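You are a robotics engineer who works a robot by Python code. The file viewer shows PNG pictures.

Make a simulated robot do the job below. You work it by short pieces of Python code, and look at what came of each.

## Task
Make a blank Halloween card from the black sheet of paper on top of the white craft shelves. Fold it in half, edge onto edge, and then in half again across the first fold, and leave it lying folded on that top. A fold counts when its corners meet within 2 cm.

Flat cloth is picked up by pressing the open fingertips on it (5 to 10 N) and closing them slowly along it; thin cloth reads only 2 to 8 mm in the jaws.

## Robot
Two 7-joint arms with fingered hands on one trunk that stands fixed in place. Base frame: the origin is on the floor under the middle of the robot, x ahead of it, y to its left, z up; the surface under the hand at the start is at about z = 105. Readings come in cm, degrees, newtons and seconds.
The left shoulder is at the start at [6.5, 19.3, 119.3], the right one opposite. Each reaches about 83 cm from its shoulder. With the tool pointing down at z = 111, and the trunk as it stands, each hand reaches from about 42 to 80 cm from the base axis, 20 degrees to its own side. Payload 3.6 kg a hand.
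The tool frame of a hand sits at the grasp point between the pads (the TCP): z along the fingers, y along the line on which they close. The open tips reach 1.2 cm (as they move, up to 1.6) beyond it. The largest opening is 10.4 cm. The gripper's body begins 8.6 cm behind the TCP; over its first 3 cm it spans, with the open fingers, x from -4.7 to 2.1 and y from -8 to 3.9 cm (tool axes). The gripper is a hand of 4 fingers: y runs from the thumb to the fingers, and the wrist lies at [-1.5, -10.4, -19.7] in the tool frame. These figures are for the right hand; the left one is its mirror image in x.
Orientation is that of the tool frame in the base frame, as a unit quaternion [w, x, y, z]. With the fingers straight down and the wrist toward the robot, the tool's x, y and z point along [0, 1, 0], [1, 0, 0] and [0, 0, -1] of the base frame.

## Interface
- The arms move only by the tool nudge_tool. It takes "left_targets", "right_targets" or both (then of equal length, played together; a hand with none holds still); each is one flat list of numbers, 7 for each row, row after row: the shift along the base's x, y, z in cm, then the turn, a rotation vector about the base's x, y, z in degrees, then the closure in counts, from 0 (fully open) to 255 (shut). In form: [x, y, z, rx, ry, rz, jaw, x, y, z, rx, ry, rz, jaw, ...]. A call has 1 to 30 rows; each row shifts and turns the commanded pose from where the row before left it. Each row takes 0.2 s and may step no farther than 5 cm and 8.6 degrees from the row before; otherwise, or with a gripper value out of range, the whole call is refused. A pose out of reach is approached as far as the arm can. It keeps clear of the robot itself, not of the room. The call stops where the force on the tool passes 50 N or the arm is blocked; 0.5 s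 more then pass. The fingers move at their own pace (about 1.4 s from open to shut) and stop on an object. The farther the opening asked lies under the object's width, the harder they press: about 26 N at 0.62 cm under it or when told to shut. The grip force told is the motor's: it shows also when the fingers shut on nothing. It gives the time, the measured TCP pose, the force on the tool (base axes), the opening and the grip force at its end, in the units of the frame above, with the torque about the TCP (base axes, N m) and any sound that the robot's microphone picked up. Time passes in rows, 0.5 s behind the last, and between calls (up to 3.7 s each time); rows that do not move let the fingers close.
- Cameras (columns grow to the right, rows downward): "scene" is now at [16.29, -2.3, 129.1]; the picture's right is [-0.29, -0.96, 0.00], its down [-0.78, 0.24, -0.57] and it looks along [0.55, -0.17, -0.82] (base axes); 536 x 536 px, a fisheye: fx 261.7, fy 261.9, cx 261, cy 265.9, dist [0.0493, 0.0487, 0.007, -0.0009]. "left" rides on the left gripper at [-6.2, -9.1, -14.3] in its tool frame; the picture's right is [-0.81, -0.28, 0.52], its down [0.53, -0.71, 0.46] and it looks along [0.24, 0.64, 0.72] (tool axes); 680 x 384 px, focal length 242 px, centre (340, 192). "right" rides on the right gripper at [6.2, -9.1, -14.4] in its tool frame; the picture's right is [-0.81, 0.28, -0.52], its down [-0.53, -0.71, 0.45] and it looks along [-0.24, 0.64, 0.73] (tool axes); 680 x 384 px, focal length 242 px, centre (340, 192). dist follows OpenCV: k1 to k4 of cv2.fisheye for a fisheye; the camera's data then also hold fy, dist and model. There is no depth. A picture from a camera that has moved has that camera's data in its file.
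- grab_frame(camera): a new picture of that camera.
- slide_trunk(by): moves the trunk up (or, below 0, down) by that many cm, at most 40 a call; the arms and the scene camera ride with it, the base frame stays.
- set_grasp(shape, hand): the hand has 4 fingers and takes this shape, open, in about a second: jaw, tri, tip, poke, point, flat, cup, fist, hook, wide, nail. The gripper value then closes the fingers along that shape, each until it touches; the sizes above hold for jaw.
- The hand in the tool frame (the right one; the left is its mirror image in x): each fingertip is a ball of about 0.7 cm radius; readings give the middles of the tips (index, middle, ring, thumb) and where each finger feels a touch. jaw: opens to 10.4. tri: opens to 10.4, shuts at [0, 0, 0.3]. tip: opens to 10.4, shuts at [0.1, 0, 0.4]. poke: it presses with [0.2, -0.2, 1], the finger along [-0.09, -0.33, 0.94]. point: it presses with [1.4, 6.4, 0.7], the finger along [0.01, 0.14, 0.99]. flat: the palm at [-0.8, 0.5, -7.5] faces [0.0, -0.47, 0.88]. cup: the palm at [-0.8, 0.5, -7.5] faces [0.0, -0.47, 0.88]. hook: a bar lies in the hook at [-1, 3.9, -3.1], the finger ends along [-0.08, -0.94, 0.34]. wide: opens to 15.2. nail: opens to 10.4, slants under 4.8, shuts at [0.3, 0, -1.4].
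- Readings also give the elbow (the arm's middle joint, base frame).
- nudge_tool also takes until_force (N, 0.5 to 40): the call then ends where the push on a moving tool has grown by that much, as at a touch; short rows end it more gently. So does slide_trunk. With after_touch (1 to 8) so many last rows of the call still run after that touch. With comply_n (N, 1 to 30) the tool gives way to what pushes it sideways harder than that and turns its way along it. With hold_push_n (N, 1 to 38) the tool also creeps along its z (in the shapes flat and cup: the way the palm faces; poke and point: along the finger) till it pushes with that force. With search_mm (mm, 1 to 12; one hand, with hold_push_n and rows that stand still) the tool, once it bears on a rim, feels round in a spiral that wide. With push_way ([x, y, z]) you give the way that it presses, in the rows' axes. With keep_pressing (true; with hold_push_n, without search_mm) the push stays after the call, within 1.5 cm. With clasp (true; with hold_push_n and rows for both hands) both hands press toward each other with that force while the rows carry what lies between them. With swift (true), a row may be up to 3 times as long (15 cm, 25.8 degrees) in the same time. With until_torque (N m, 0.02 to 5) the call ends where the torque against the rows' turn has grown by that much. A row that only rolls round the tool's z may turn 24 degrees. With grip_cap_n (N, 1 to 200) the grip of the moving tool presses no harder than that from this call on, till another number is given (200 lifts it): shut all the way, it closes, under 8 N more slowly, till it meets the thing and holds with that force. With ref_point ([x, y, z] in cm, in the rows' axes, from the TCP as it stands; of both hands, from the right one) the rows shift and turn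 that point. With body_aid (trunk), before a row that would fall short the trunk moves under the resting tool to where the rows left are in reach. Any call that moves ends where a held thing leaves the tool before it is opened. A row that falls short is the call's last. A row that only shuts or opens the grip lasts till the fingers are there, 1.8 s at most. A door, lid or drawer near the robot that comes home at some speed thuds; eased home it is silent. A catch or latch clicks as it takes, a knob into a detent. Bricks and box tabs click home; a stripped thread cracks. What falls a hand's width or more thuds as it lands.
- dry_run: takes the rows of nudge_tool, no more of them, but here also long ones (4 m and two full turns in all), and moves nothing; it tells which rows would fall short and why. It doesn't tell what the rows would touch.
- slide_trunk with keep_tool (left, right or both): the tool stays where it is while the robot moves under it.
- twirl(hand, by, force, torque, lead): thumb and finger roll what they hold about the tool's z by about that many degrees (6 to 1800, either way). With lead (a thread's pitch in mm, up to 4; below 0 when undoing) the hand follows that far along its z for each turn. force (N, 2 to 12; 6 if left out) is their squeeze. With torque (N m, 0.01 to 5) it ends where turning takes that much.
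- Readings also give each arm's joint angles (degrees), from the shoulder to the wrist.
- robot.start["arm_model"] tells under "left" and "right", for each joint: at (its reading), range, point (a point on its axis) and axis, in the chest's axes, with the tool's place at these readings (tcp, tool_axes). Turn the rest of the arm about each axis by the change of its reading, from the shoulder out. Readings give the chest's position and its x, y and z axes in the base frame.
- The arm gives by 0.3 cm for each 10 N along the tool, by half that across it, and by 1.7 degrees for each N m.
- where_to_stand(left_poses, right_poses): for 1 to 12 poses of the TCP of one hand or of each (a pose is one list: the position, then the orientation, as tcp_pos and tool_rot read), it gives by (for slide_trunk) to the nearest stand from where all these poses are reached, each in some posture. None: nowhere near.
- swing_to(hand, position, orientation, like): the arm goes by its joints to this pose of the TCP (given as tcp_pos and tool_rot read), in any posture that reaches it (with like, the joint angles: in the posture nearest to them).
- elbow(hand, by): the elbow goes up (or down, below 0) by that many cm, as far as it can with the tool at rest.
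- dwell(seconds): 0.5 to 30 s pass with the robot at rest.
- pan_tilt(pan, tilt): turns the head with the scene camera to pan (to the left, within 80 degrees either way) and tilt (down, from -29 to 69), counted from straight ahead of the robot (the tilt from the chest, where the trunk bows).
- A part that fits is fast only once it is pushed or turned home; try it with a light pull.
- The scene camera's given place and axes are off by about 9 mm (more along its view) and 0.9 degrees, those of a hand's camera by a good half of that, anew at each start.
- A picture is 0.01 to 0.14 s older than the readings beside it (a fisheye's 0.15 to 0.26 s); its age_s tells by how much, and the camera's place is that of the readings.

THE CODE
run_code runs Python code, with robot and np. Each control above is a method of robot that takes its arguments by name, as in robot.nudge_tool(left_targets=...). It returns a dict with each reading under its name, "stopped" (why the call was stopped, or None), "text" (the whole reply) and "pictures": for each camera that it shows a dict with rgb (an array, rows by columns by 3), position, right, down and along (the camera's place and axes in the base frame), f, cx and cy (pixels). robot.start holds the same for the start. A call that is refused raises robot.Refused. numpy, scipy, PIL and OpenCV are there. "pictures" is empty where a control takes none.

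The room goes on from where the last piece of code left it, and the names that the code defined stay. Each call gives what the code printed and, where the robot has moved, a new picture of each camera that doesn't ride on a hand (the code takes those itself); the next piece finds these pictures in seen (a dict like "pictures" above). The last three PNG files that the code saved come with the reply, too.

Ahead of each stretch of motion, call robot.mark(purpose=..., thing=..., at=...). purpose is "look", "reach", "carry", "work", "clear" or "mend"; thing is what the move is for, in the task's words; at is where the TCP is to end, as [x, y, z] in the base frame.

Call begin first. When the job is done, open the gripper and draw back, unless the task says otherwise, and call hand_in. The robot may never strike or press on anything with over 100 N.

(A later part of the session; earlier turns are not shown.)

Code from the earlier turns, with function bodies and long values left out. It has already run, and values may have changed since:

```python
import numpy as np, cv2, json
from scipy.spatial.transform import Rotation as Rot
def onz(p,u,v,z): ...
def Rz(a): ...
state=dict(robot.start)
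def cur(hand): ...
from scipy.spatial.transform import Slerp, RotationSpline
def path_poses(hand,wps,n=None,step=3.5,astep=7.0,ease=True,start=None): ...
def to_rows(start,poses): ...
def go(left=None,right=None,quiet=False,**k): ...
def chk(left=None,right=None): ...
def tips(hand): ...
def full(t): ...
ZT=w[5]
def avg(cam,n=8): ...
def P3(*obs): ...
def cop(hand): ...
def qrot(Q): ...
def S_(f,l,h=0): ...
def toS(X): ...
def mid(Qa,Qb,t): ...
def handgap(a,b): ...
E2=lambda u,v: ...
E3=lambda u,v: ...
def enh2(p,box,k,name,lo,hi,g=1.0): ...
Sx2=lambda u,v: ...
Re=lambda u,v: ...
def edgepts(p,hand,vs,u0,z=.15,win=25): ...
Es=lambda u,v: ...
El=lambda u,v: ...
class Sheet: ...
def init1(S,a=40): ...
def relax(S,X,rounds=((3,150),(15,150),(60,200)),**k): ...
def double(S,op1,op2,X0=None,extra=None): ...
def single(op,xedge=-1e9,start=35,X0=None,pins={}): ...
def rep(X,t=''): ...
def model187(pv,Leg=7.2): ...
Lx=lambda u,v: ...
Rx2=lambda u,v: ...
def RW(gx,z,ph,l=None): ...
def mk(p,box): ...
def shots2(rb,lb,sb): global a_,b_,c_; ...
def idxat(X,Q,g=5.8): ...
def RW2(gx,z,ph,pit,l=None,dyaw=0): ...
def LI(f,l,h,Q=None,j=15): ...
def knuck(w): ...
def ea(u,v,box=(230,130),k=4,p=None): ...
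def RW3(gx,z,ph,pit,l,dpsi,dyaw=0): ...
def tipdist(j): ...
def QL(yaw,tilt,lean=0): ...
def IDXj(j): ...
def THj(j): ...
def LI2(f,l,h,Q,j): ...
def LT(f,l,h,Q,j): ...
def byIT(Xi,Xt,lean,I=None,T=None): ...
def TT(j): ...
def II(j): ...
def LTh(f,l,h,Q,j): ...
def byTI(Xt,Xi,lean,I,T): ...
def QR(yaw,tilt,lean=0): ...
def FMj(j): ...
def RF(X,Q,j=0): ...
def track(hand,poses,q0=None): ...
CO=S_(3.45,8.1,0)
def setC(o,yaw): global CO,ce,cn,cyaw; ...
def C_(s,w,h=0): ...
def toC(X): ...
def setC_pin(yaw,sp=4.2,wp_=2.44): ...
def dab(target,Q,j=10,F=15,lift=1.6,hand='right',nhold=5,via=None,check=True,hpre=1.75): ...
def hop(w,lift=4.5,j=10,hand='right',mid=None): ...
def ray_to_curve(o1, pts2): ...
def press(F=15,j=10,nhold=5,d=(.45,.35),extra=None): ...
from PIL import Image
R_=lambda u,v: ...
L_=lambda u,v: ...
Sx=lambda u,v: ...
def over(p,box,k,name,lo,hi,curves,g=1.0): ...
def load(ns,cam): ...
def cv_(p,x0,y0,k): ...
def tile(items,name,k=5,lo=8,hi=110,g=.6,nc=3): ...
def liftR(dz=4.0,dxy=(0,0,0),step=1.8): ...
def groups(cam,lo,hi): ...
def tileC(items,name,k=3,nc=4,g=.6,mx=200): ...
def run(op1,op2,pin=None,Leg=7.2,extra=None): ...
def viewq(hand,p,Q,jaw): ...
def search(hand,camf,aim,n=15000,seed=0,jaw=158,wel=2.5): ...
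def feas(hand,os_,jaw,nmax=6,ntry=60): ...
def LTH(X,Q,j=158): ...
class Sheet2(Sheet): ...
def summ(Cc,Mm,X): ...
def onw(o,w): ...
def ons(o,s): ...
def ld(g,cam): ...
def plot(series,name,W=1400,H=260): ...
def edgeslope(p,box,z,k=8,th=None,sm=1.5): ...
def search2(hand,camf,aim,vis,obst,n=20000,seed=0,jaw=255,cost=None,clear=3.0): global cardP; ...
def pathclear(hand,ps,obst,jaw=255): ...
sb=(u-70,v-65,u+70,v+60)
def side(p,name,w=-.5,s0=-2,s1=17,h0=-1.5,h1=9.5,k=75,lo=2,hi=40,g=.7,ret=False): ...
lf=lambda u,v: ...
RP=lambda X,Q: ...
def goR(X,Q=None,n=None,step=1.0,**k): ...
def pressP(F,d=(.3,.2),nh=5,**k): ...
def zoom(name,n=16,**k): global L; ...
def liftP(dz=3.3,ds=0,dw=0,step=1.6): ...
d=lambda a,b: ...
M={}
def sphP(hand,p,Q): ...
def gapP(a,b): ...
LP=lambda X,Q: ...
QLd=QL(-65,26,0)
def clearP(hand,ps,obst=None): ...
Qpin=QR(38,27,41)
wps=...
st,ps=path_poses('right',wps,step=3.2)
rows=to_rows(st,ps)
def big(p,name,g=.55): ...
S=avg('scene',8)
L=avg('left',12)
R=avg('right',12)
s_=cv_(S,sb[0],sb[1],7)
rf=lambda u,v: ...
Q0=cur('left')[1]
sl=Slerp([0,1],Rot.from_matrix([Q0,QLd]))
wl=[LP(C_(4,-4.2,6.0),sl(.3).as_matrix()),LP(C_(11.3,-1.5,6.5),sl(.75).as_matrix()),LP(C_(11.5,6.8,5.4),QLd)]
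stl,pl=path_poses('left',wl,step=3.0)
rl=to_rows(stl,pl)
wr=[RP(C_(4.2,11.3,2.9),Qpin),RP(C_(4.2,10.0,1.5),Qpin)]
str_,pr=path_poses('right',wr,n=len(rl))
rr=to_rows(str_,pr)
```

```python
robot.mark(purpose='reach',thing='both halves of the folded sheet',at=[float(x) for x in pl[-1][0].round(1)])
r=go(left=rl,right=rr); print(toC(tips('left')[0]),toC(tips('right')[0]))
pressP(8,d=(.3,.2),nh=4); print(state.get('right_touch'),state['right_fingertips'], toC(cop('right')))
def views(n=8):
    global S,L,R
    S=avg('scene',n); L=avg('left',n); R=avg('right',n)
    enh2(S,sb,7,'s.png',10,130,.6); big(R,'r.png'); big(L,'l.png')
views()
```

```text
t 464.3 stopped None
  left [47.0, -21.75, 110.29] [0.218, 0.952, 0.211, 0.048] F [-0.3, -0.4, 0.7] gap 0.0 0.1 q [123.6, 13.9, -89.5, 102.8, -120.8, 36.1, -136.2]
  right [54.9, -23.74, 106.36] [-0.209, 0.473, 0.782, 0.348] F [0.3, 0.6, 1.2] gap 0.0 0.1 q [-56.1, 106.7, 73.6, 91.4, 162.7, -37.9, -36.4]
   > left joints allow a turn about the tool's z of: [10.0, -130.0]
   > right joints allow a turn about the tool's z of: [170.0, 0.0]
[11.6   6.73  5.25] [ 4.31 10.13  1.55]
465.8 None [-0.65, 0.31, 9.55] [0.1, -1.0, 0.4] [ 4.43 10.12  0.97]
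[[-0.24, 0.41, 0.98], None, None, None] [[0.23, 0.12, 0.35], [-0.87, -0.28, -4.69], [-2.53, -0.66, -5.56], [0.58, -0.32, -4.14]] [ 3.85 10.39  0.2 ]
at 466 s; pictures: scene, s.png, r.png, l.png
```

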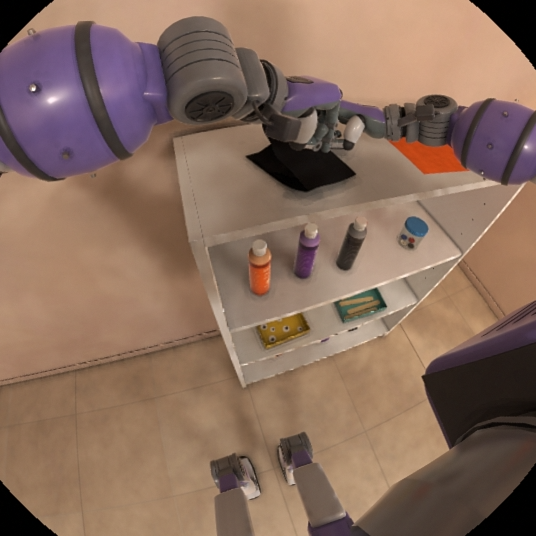

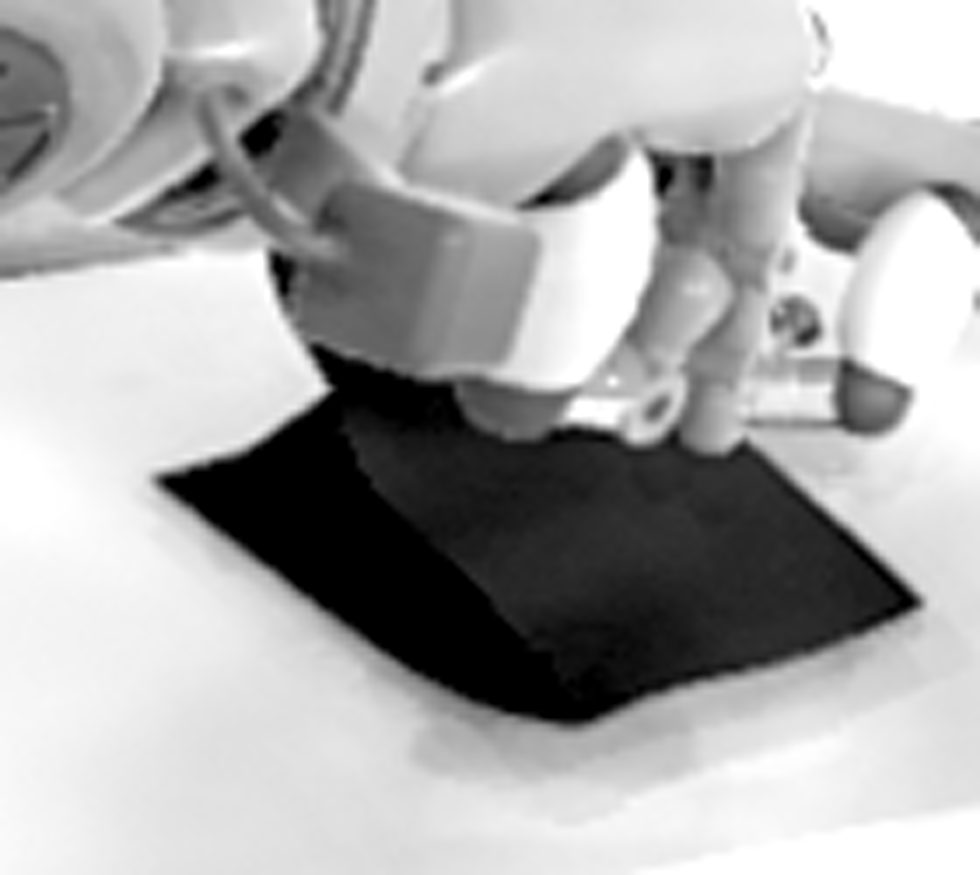

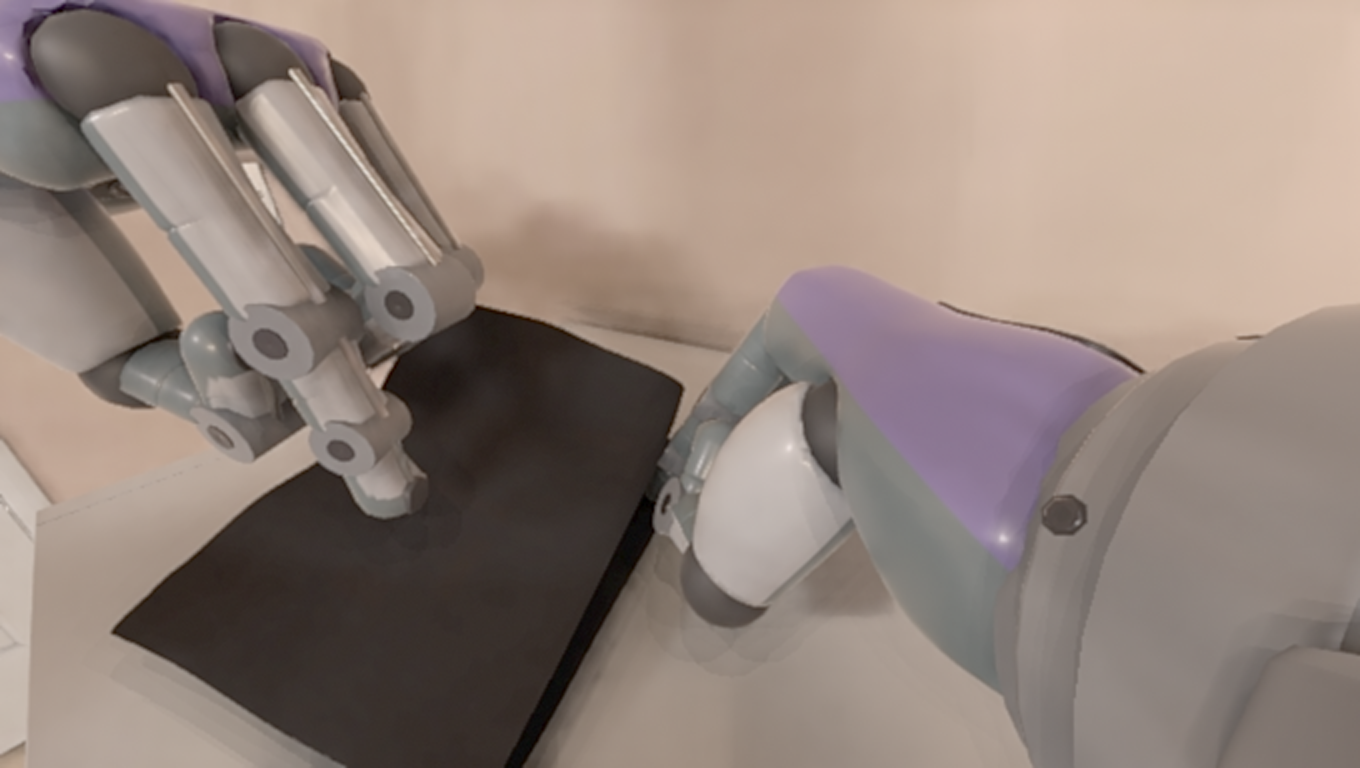

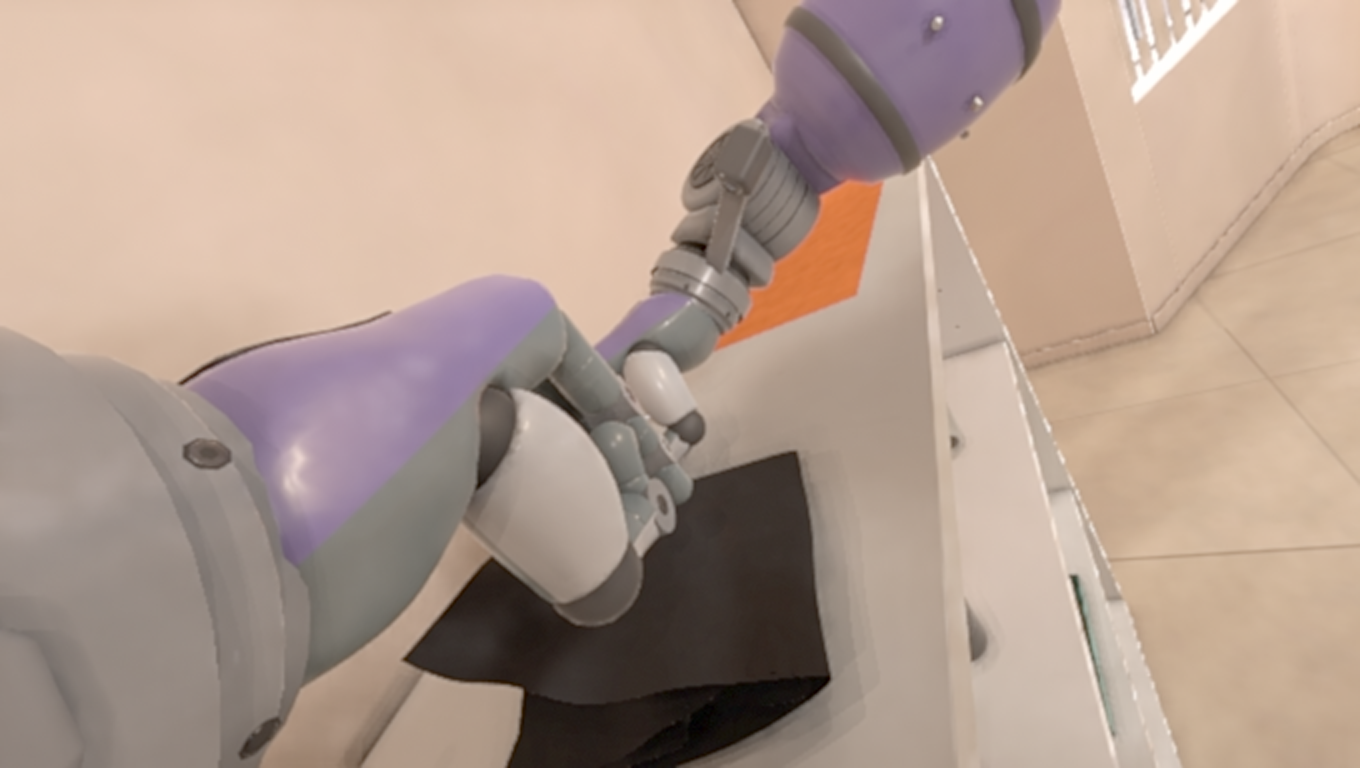

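```python
def goL(X,Q=None,n=None,step=1.2,**k):
    Q=QLd if Q is None else Q
    st,ps=path_poses('left',[LP(X,Q)],step=step,n=n); return go(left=to_rows(st,ps),quiet=True,**k)
def pushL(F,rows,**k):
    r=go(left=[list(x)+[0,0,0,0] for x in rows],hold_push_n=F,push_way=[0,0,-1],keep_pressing=True,quiet=True,**k)
    print(r['time'],r['stopped'],'FL',state['left_contact_force'],'FR',state['right_contact_force'],'L',toC(tips('left')[0]),'R',toC(tips('right')[0]))
robot.mark(purpose='work',thing='top half of the folded sheet',at=[float(x) for x in LP(C_(8.6,7.0,1.0),QLd)[0].round(1)])
goL(C_(11.4,7.0,1.5),step=1.4); print(toC(tips('left')[0]))
pushL(6,[[0,0,-.25],[0,0,-.15]]+[[0,0,0]]*3)
views(); big0=(S,L,R)
```

```text
[11.41  7.08  1.64]
468.8 None FL [0.2, -1.2, 5.6] FR [-0.1, 0.7, 8.0] L [11.51  6.74  1.01] R [ 4.56 10.27  1.02]
at 469 s; pictures: scene, s.png, r.png, l.png
```

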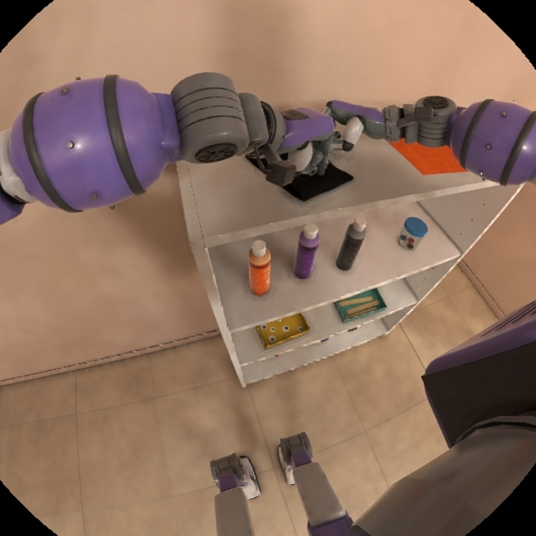

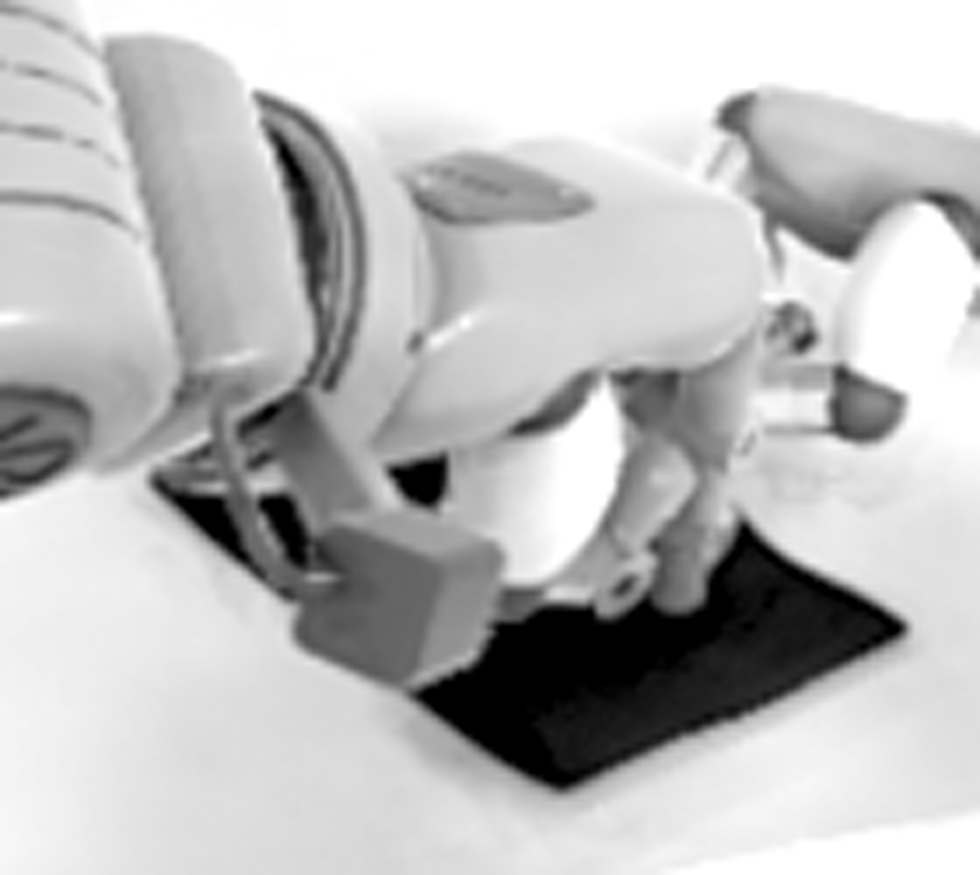

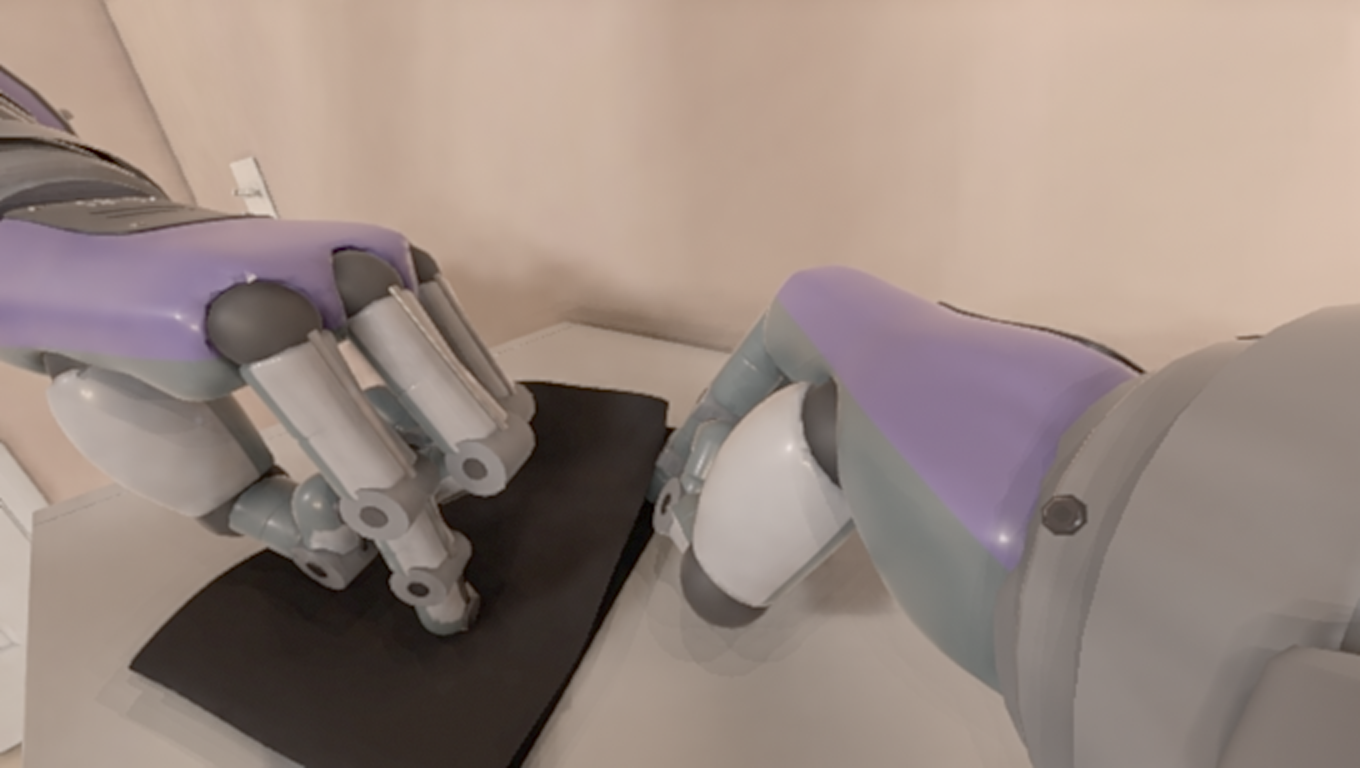

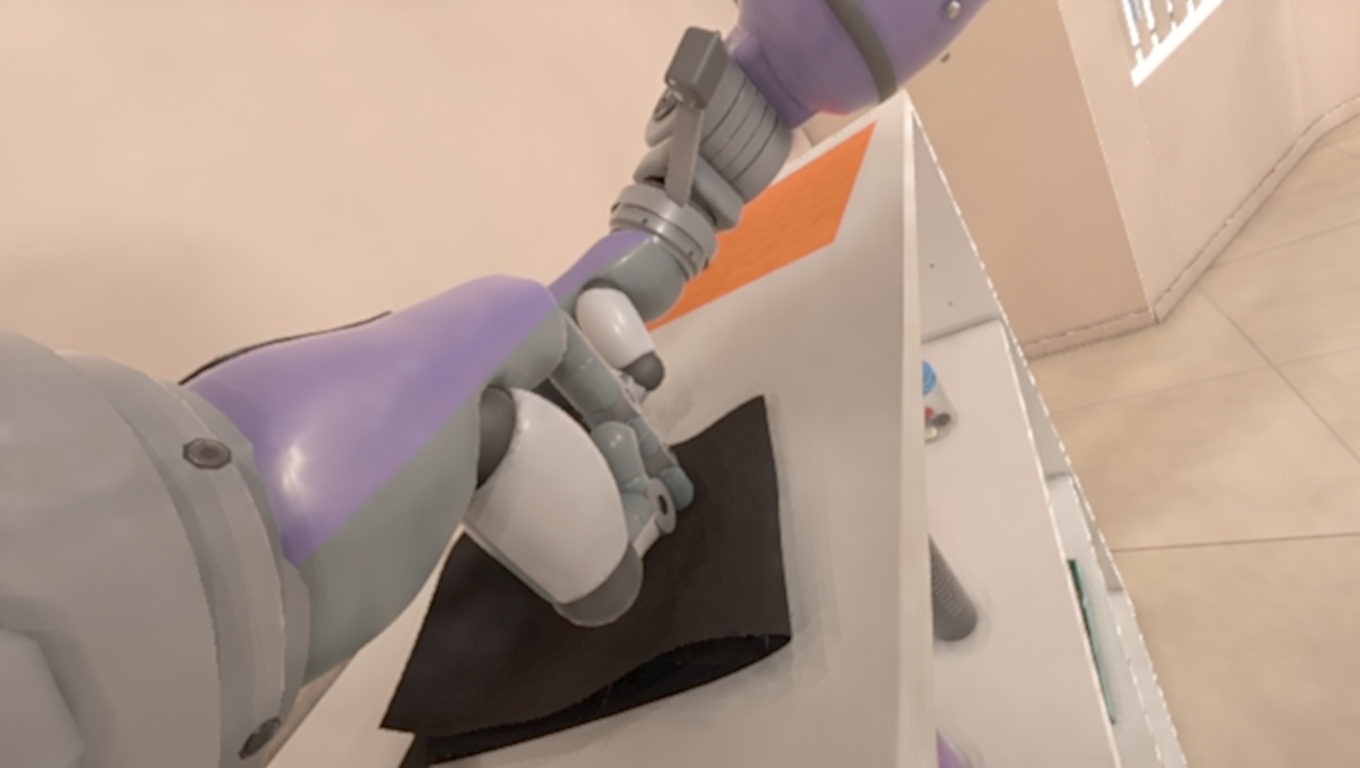

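```python
def meas():
    pass
pushL(6,[ce*x for x in (.2,.35,.4,.35)]+[[0,0,0]])
views(); big1=(S,L,R)
def cmp(states,cam,box,name,k=3,lo=8,hi=120,nc=2):
    i={'S':0,'L':1,'R':2}[cam]; tile([(s[i],box) for s in states],name,k=k,lo=lo,hi=hi,nc=nc)
cmp([big0,big1],'L',(180,185,410,384),'l.png',lo=4); cmp([big0,big1],'R',(50,170,360,384),'r.png',k=2); cmp([big0,big1],'S',(235,135,365,210),'s.png',k=5)
```

```text
470.5 None FL [-1.9, 1.7, 6.7] FR [0.7, -0.9, 7.8] L [10.51  6.17  0.96] R [ 4.5  10.18  0.96]
at 471 s; pictures: scene, l.png, r.png, s.png
```

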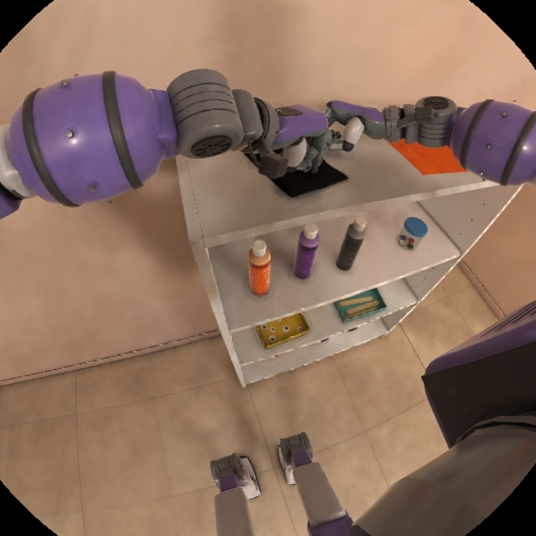

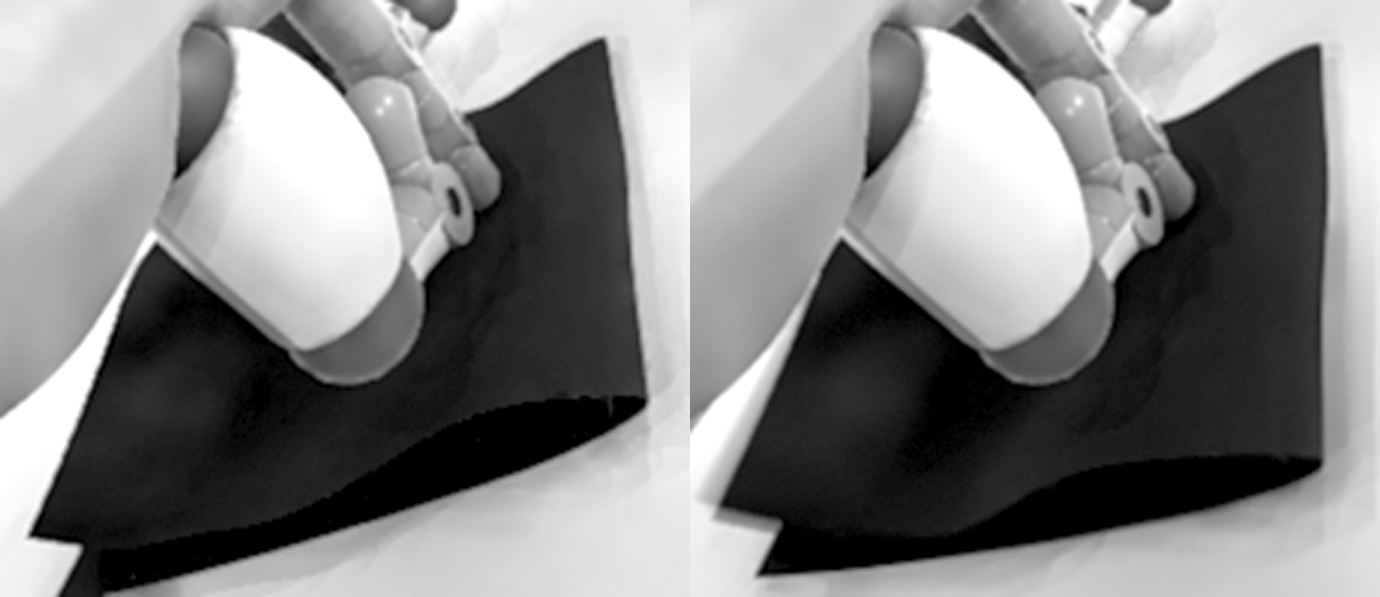

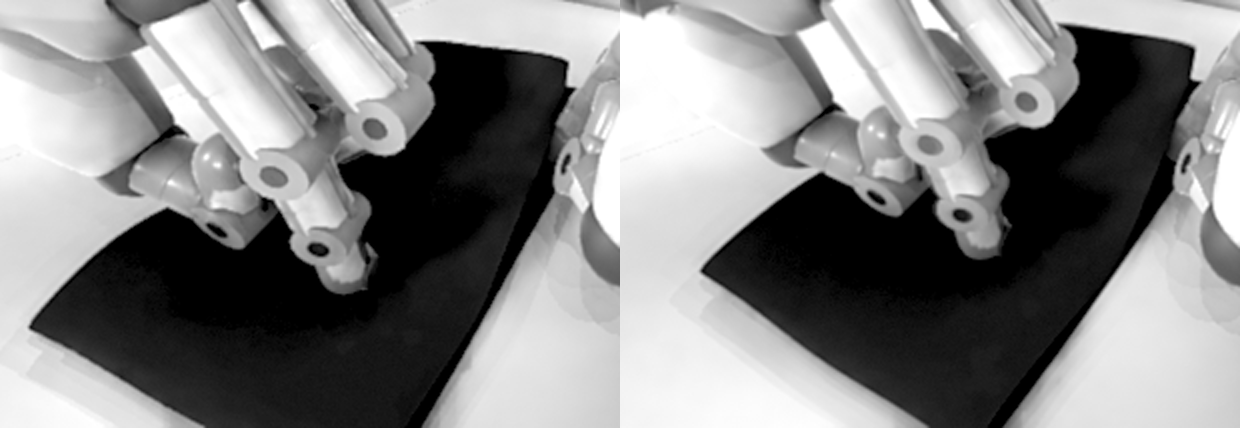

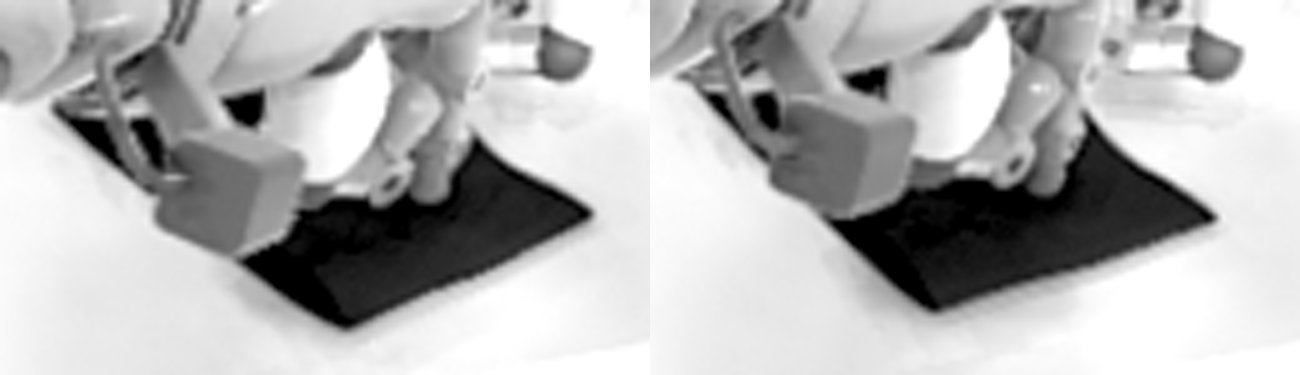

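```python
def pts(stt,d):
    S_,L_,R_=stt; o={'S':lambda u,v:(S_,235+(u+.5)/5-.5,135+(v+.5)/5-.5),'L':lambda u,v:(L_,180+(u+.5)/3-.5,185+(v+.5)/3-.5),'R':lambda u,v:(R_,50+(u+.5)/2-.5,170+(v+.5)/2-.5)}; out={}
    for nm,obs in d.items():
        ob=[o[c](u,v) for c,u,v in obs]
        if len(ob)>1: X,e=P3(*ob); print(nm,toC(X),e); out[nm]=X
        else: print(nm,[toC(onz(*ob[0],ZT+h)) for h in (0,1,3)])
    return out
a0=pts(big0,{'nose':[('S',347,330),('L',648,402),('R',28,327)],'apex':[('S',595,214),('L',606,36)],'c1':[('S',52,106)],'c4':[('L',30,537)],'tfr':[('R',568,64)]})
a1=pts(big1,{'nose':[('S',935-650,312),('L',1323-690,464),('R',700-620,270)],'apex':[('S',1219-650,217),('L',1321-690,42)],'c1':[('L',755-690,577)],'c4':[('L',716-690,505)],'tfr':[('R',1195-620,48)]})
```

```text
nose [15.72 -0.24  0.88] [0.11, 0.06, 0.06]
apex [15.07 11.2   0.35] [0.06, 0.06]
c1 [array([-0.24, -0.21,  0.  ]), array([ 1.24, -1.05,  1.  ]), array([ 4.19, -2.72,  3.  ])]
c4 [array([-3.77,  1.52,  0.  ]), array([-1.43,  0.72,  1.  ]), array([ 3.25, -0.89,  3.  ])]
tfr [array([-3.45,  6.81,  0.  ]), array([-1.66,  7.71,  1.  ]), array([1.9, 9.5, 3. ])]
nose [14.23 -1.09  0.88] [0.17, 0.17, 0.04]
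apex [14.86 10.13  0.53] [0.12, 0.12]
c1 [array([-2.04,  0.29,  0.  ]), array([-0.02, -0.37,  1.  ]), array([ 4.03, -1.7 ,  3.  ])]
c4 [array([-6.57,  2.77,  0.  ]), array([-4.11,  1.87,  1.  ]), array([0.79, 0.07, 3.  ])]
tfr [array([-5.19,  6.48,  0.  ]), array([-3.23,  7.41,  1.  ]), array([0.7 , 9.28, 3.  ])]
at 471 s; pictures: none, as the robot has not moved
```

```python
print(state['left_fingertips'],state['right_fingertips']); print(toC(cur('left')[0]),toC(LP(C_(10.2,7.0,1),QLd)[0])); print(Rot.from_matrix(cur('left')[1]@QLd.T).as_rotvec(degrees=True))
print(state['text'])
```

```text
[[-0.41, -0.8, 0.03], [0.83, -0.29, -4.66], [2.46, -0.65, -5.53], [-0.61, -0.39, -4.14]] [[0.24, 0.06, 0.29], [-0.87, -0.28, -4.69], [-2.53, -0.66, -5.56], [0.58, -0.32, -4.14]]
[9.99 6.8  1.34] [10.09  6.75  1.27]
[-0.15 -0.07  0.02]
time: 470.5
left_tcp_pos: [48.53, -21.65, 106.11]
left_tool_rot: [0.221, 0.951, 0.211, 0.049]
left_contact_force: [-1.9, 1.7, 6.7]
left_still pressing with: 6
left_ft_torque: [0.04, 0.07, -0.01]
left_finger_gap: 0.0
left_grip_force: 0.0
left_shape: poke
left_fingertips: [[-0.41, -0.8, 0.03], [0.83, -0.29, -4.66], [2.46, -0.65, -5.53], [-0.61, -0.39, -4.14]]
left_joint angles: [118.6, 13.8, -92.7, 100.2, -125.9, 31.9, -136.4]
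left_elbow: [37.37, 23.92, 120.09]
right_tcp_pos: [54.79, -23.79, 105.75]
right_tool_rot: [-0.206, 0.472, 0.782, 0.35]
right_contact_force: [0.7, -0.9, 7.8]
right_still pressing with: 8
right_ft_torque: [0.01, -0.06, -0.03]
right_finger_gap: 0.0
right_grip_force: 0.0
right_shape: poke
right_fingertips: [[0.24, 0.06, 0.29], [-0.87, -0.28, -4.69], [-2.53, -0.66, -5.56], [0.58, -0.32, -4.14]]
right_touch: [[-0.24, 0.32, 0.96], -, -, -]
right_joint angles: [-58.1, 106.9, 73.9, 91.0, 164.4, -37.4, -39.2]
right_elbow: [18.25, -48.26, 119.44]
left joints allow a turn about the tool's z of: [10.0, -140.0]
trunk travel left (down, up): [-42.0, 11.6]
chest position: [4.65, -0.0, 119.92]
chest axes: [[0.8978, -0.0001, -0.4403], [0.0, 1.0, -0.0003], [0.4403, 0.0003, 0.8978]]
head pan, tilt: [-16.8, 54.9]
at 471 s; pictures: none, as the robot has not moved
```

```python
piv=C_(4.5,10.2); o=piv+Rz(-5.8)@(CO-piv); setC(o,10.0); print(CO,{k:toC(v) for k,v in a1.items()},toC(tips('left')[0]),toC(tips('right')[0]))
FTL=np.array([-.16,.2,.38])
for ang in [(-65,34,0),(-50,36,0),(-50,36,10),(-35,36,12),(-65,36,8),(-20,36,15)]:
    Q=QL(*ang); f=Q@np.array([.09,-.33,.94]); pose=LP(C_(11.3,8.6,1),Q); pose2=LP(C_(8.5,8.6,1),Q); C,Rr=sphP('left',*pose[:2])
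    st,ps=path_poses('left',[LP(C_(11,7.2,4.3),Q),pose,pose2],step=2)
    print(ang,np.round([-f@ce,-f@cn,f[2]],2),'gap',gapP(pose,cur('right')),gapP(pose2,cur('right')),'thumb',toC(C[13]),'mid',toC(C[7]),toC(C[10]),'cam',toC(C[-1]),full(chk(left=to_rows(st,ps)))[:90])
```

```text
[ 57.4  -12.6  104.77] {'nose': array([15.32, -0.05,  0.88]), 'apex': array([14.81, 11.18,  0.53])} [10.88  6.79  0.96] [ 4.5  10.18  0.96]
(-65, 34, 0) [-0.15  0.22 -0.96] gap 3.9 2.5 thumb [13.48  4.85  2.74] mid [10.6   6.74  4.11] [8.99 5.79 4.49] cam [21.27 -5.27  8.05] every row is in reach
(-50, 36, 0) [-0.22  0.2  -0.95] gap 3.9 2.5 thumb [14.41  5.49  2.59] mid [11.16  6.53  4.05] [9.85 5.18 4.42] cam [24.64 -2.42  7.49] every row is in reach
(-50, 36, 10) [-0.08  0.29 -0.96] gap 3.9 2.6 thumb [14.16  5.35  2.76] mid [10.71  6.27  3.8 ] [9.38 4.91 3.85] cam [23.58 -3.03  8.44] every row is in reach
(-35, 36, 12) [-0.12  0.28 -0.95] gap 3.9 2.6 thumb [14.86  6.15  2.79] mid [11.27  6.13  3.74] [10.33  4.47  3.73] cam [25.99  0.36  8.6 ] left hand would fall short: row 9, 10 (row 9: joint 5 at its end (1 is at the shoulder); s
(-65, 36, 8) [-0.03  0.29 -0.96] gap 3.8 2.6 thumb [13.28  4.74  2.73] mid [10.23  6.53  3.86] [8.59 5.56 3.97] cam [20.4  -5.74  8.27] every row is in reach
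(-20, 36, 15) [-0.17  0.28 -0.95] gap 3.9 2.7 thumb [15.32  7.08  2.83] mid [11.84  6.08  3.65] [11.36  4.24  3.54] cam [27.42  4.09  8.83] every row is in reach
at 473 s; pictures: scene
```

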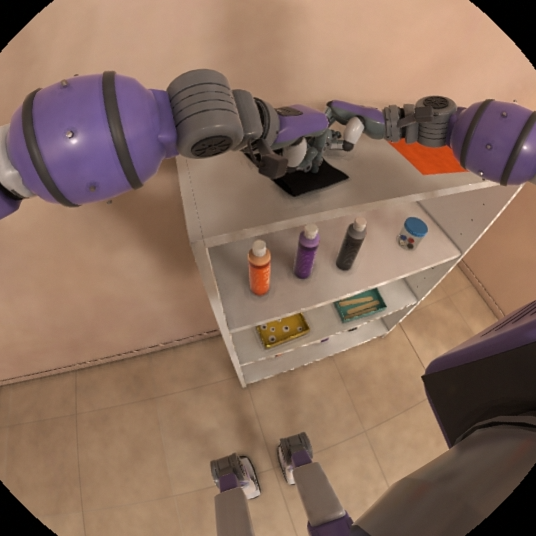

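```python
QLd=QL(-65,34,6); p,Q0=cur('left'); sl=Slerp([0,1],Rot.from_matrix([Q0,QLd]))
wl=[(p+[0,0,2.3],Q0,0),LP(C_(11.2,8.2,4.0),sl(.7).as_matrix()),LP(C_(11.3,8.7,3.0),QLd),LP(C_(11.3,8.7,1.5),QLd)]
st,ps=path_poses('left',wl,step=1.5); rows=to_rows((p-[0,0,.18],Q0),ps)
robot.mark(purpose='mend',thing='top half of the folded sheet',at=[float(x) for x in LP(C_(11.3,8.7,1.0),QLd)[0].round(1)])
go(left=rows,quiet=True); print(toC(tips('left')[0]),state['left_fingertips'][0])
pushL(7,[[0,0,-.25],[0,0,-.15]]+[[0,0,0]]*3); print(state['left_fingertips'][0],state['left_mean force'],state['right_mean force'])
views(); big2=(S,L,R)
```

```text
[11.41  8.45  1.29] [-0.22, 0.07, 0.3]
476.0 None FL [-1.5, 0.9, 7.6] FR [0.6, -0.6, 7.5] L [11.46  8.46  0.89] R [ 4.5  10.23  0.92]
[-0.21, 0.07, 0.3] [-1.6, 1.58, 8.29] [0.5, -1.14, 7.33]
at 476 s; pictures: scene, s.png, r.png, l.png
```

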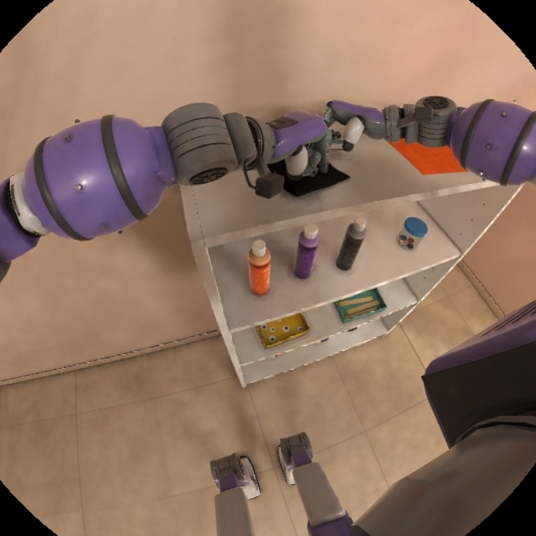

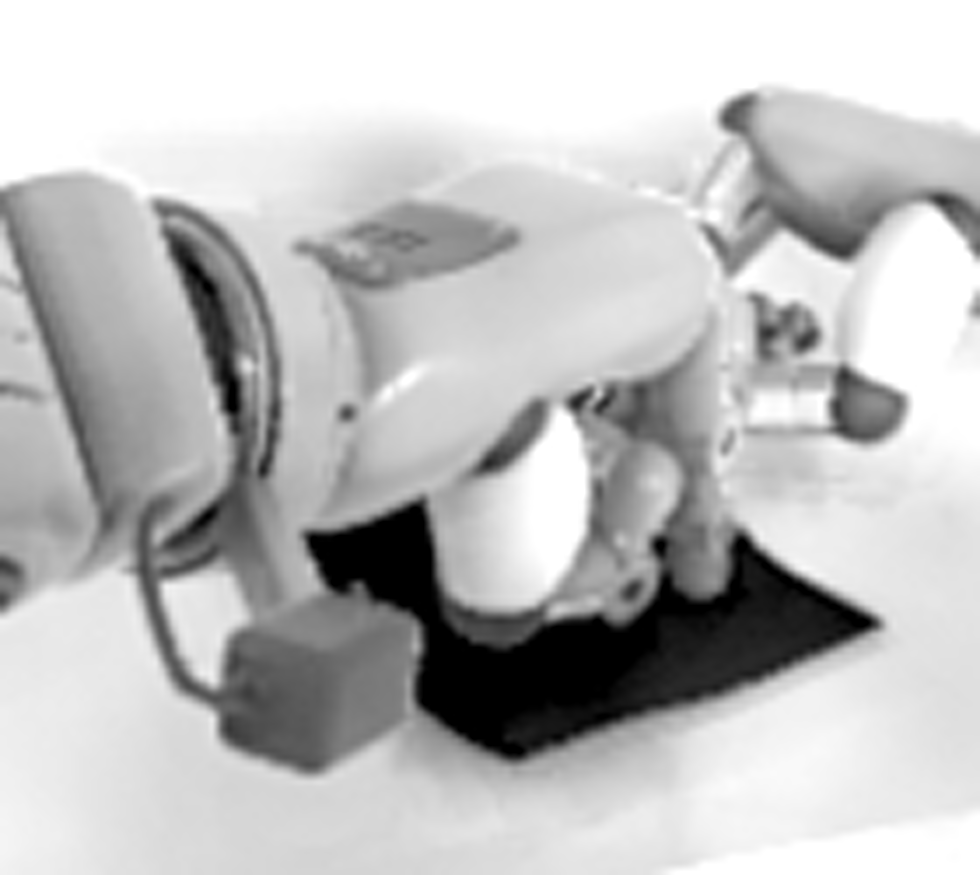

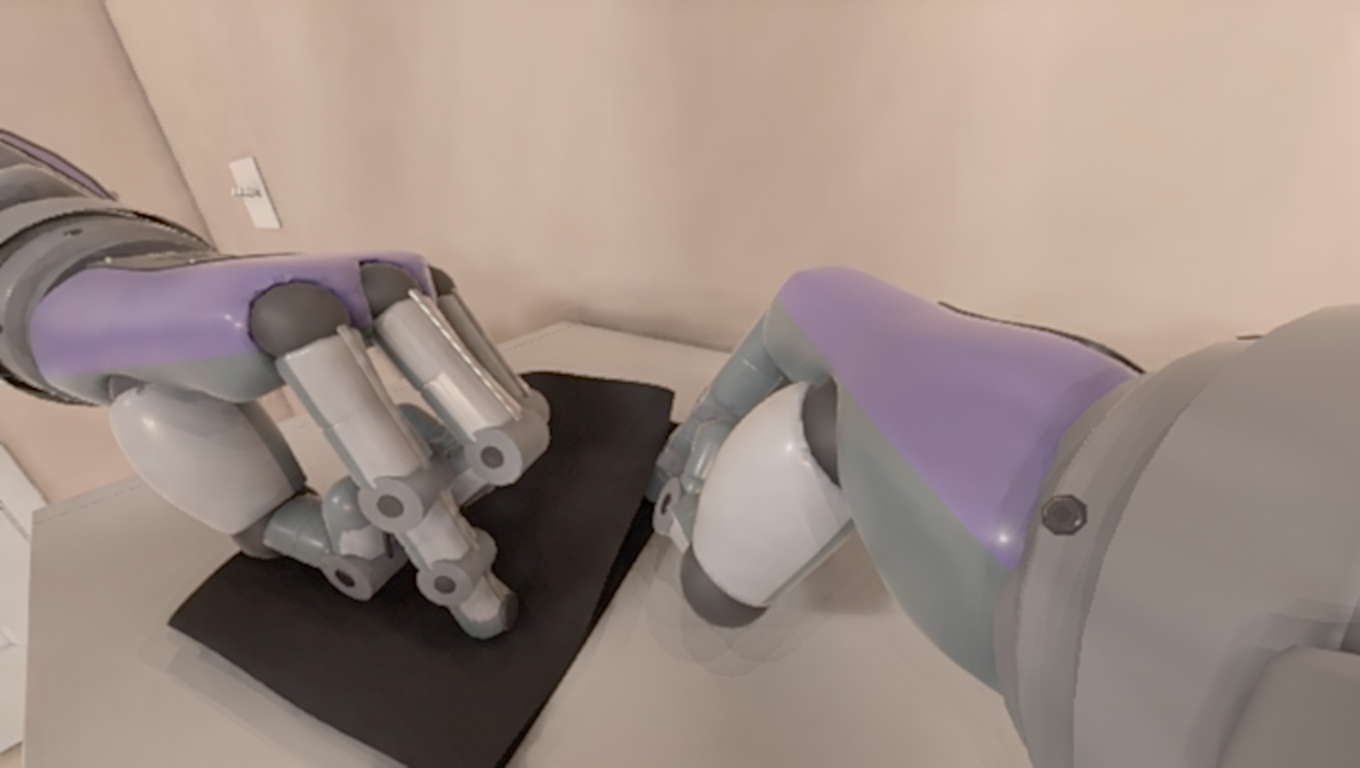

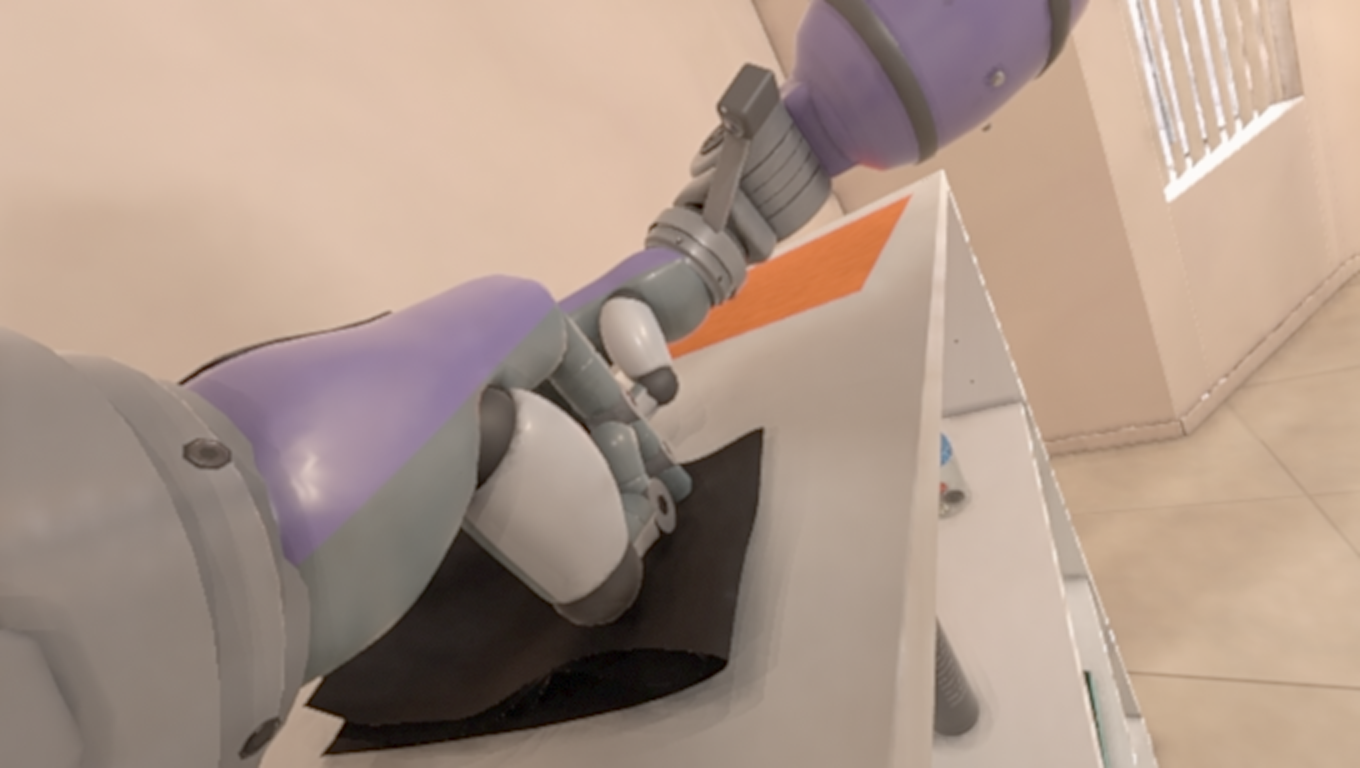

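```python
robot.mark(purpose='work',thing='top half of the folded sheet',at=[float(x) for x in LP(C_(8.6,8.7,1.0),QLd)[0].round(1)])
d=ce-.12*cn
pushL(7,[d*x for x in (.2,.35,.4,.35)]+[[0,0,0]]*2); print(state['left_fingertips'][0],state['left_mean force'],state['right_mean force'])
views(); big3=(S,L,R)
LB,RB,SB=(130,195,400,384),(50,170,360,384),(235,135,365,210)
def cmp3(sts): cmp(sts,'L',LB,'l.png',lo=4,k=3); cmp(sts,'R',RB,'r.png',k=2,lo=4); cmp(sts,'S',SB,'s.png',k=5)
cmp3([big2,big3])
```

```text
477.4 None FL [-2.1, 0.2, 4.9] FR [-0.1, -0.9, 8.7] L [10.08  8.75  0.94] R [ 4.5  10.22  0.91]
[-0.17, 0.08, 0.39] [-2.02, -0.43, 6.48] [0.09, -1.83, 8.8]
at 477 s; pictures: scene, l.png, r.png, s.png
```

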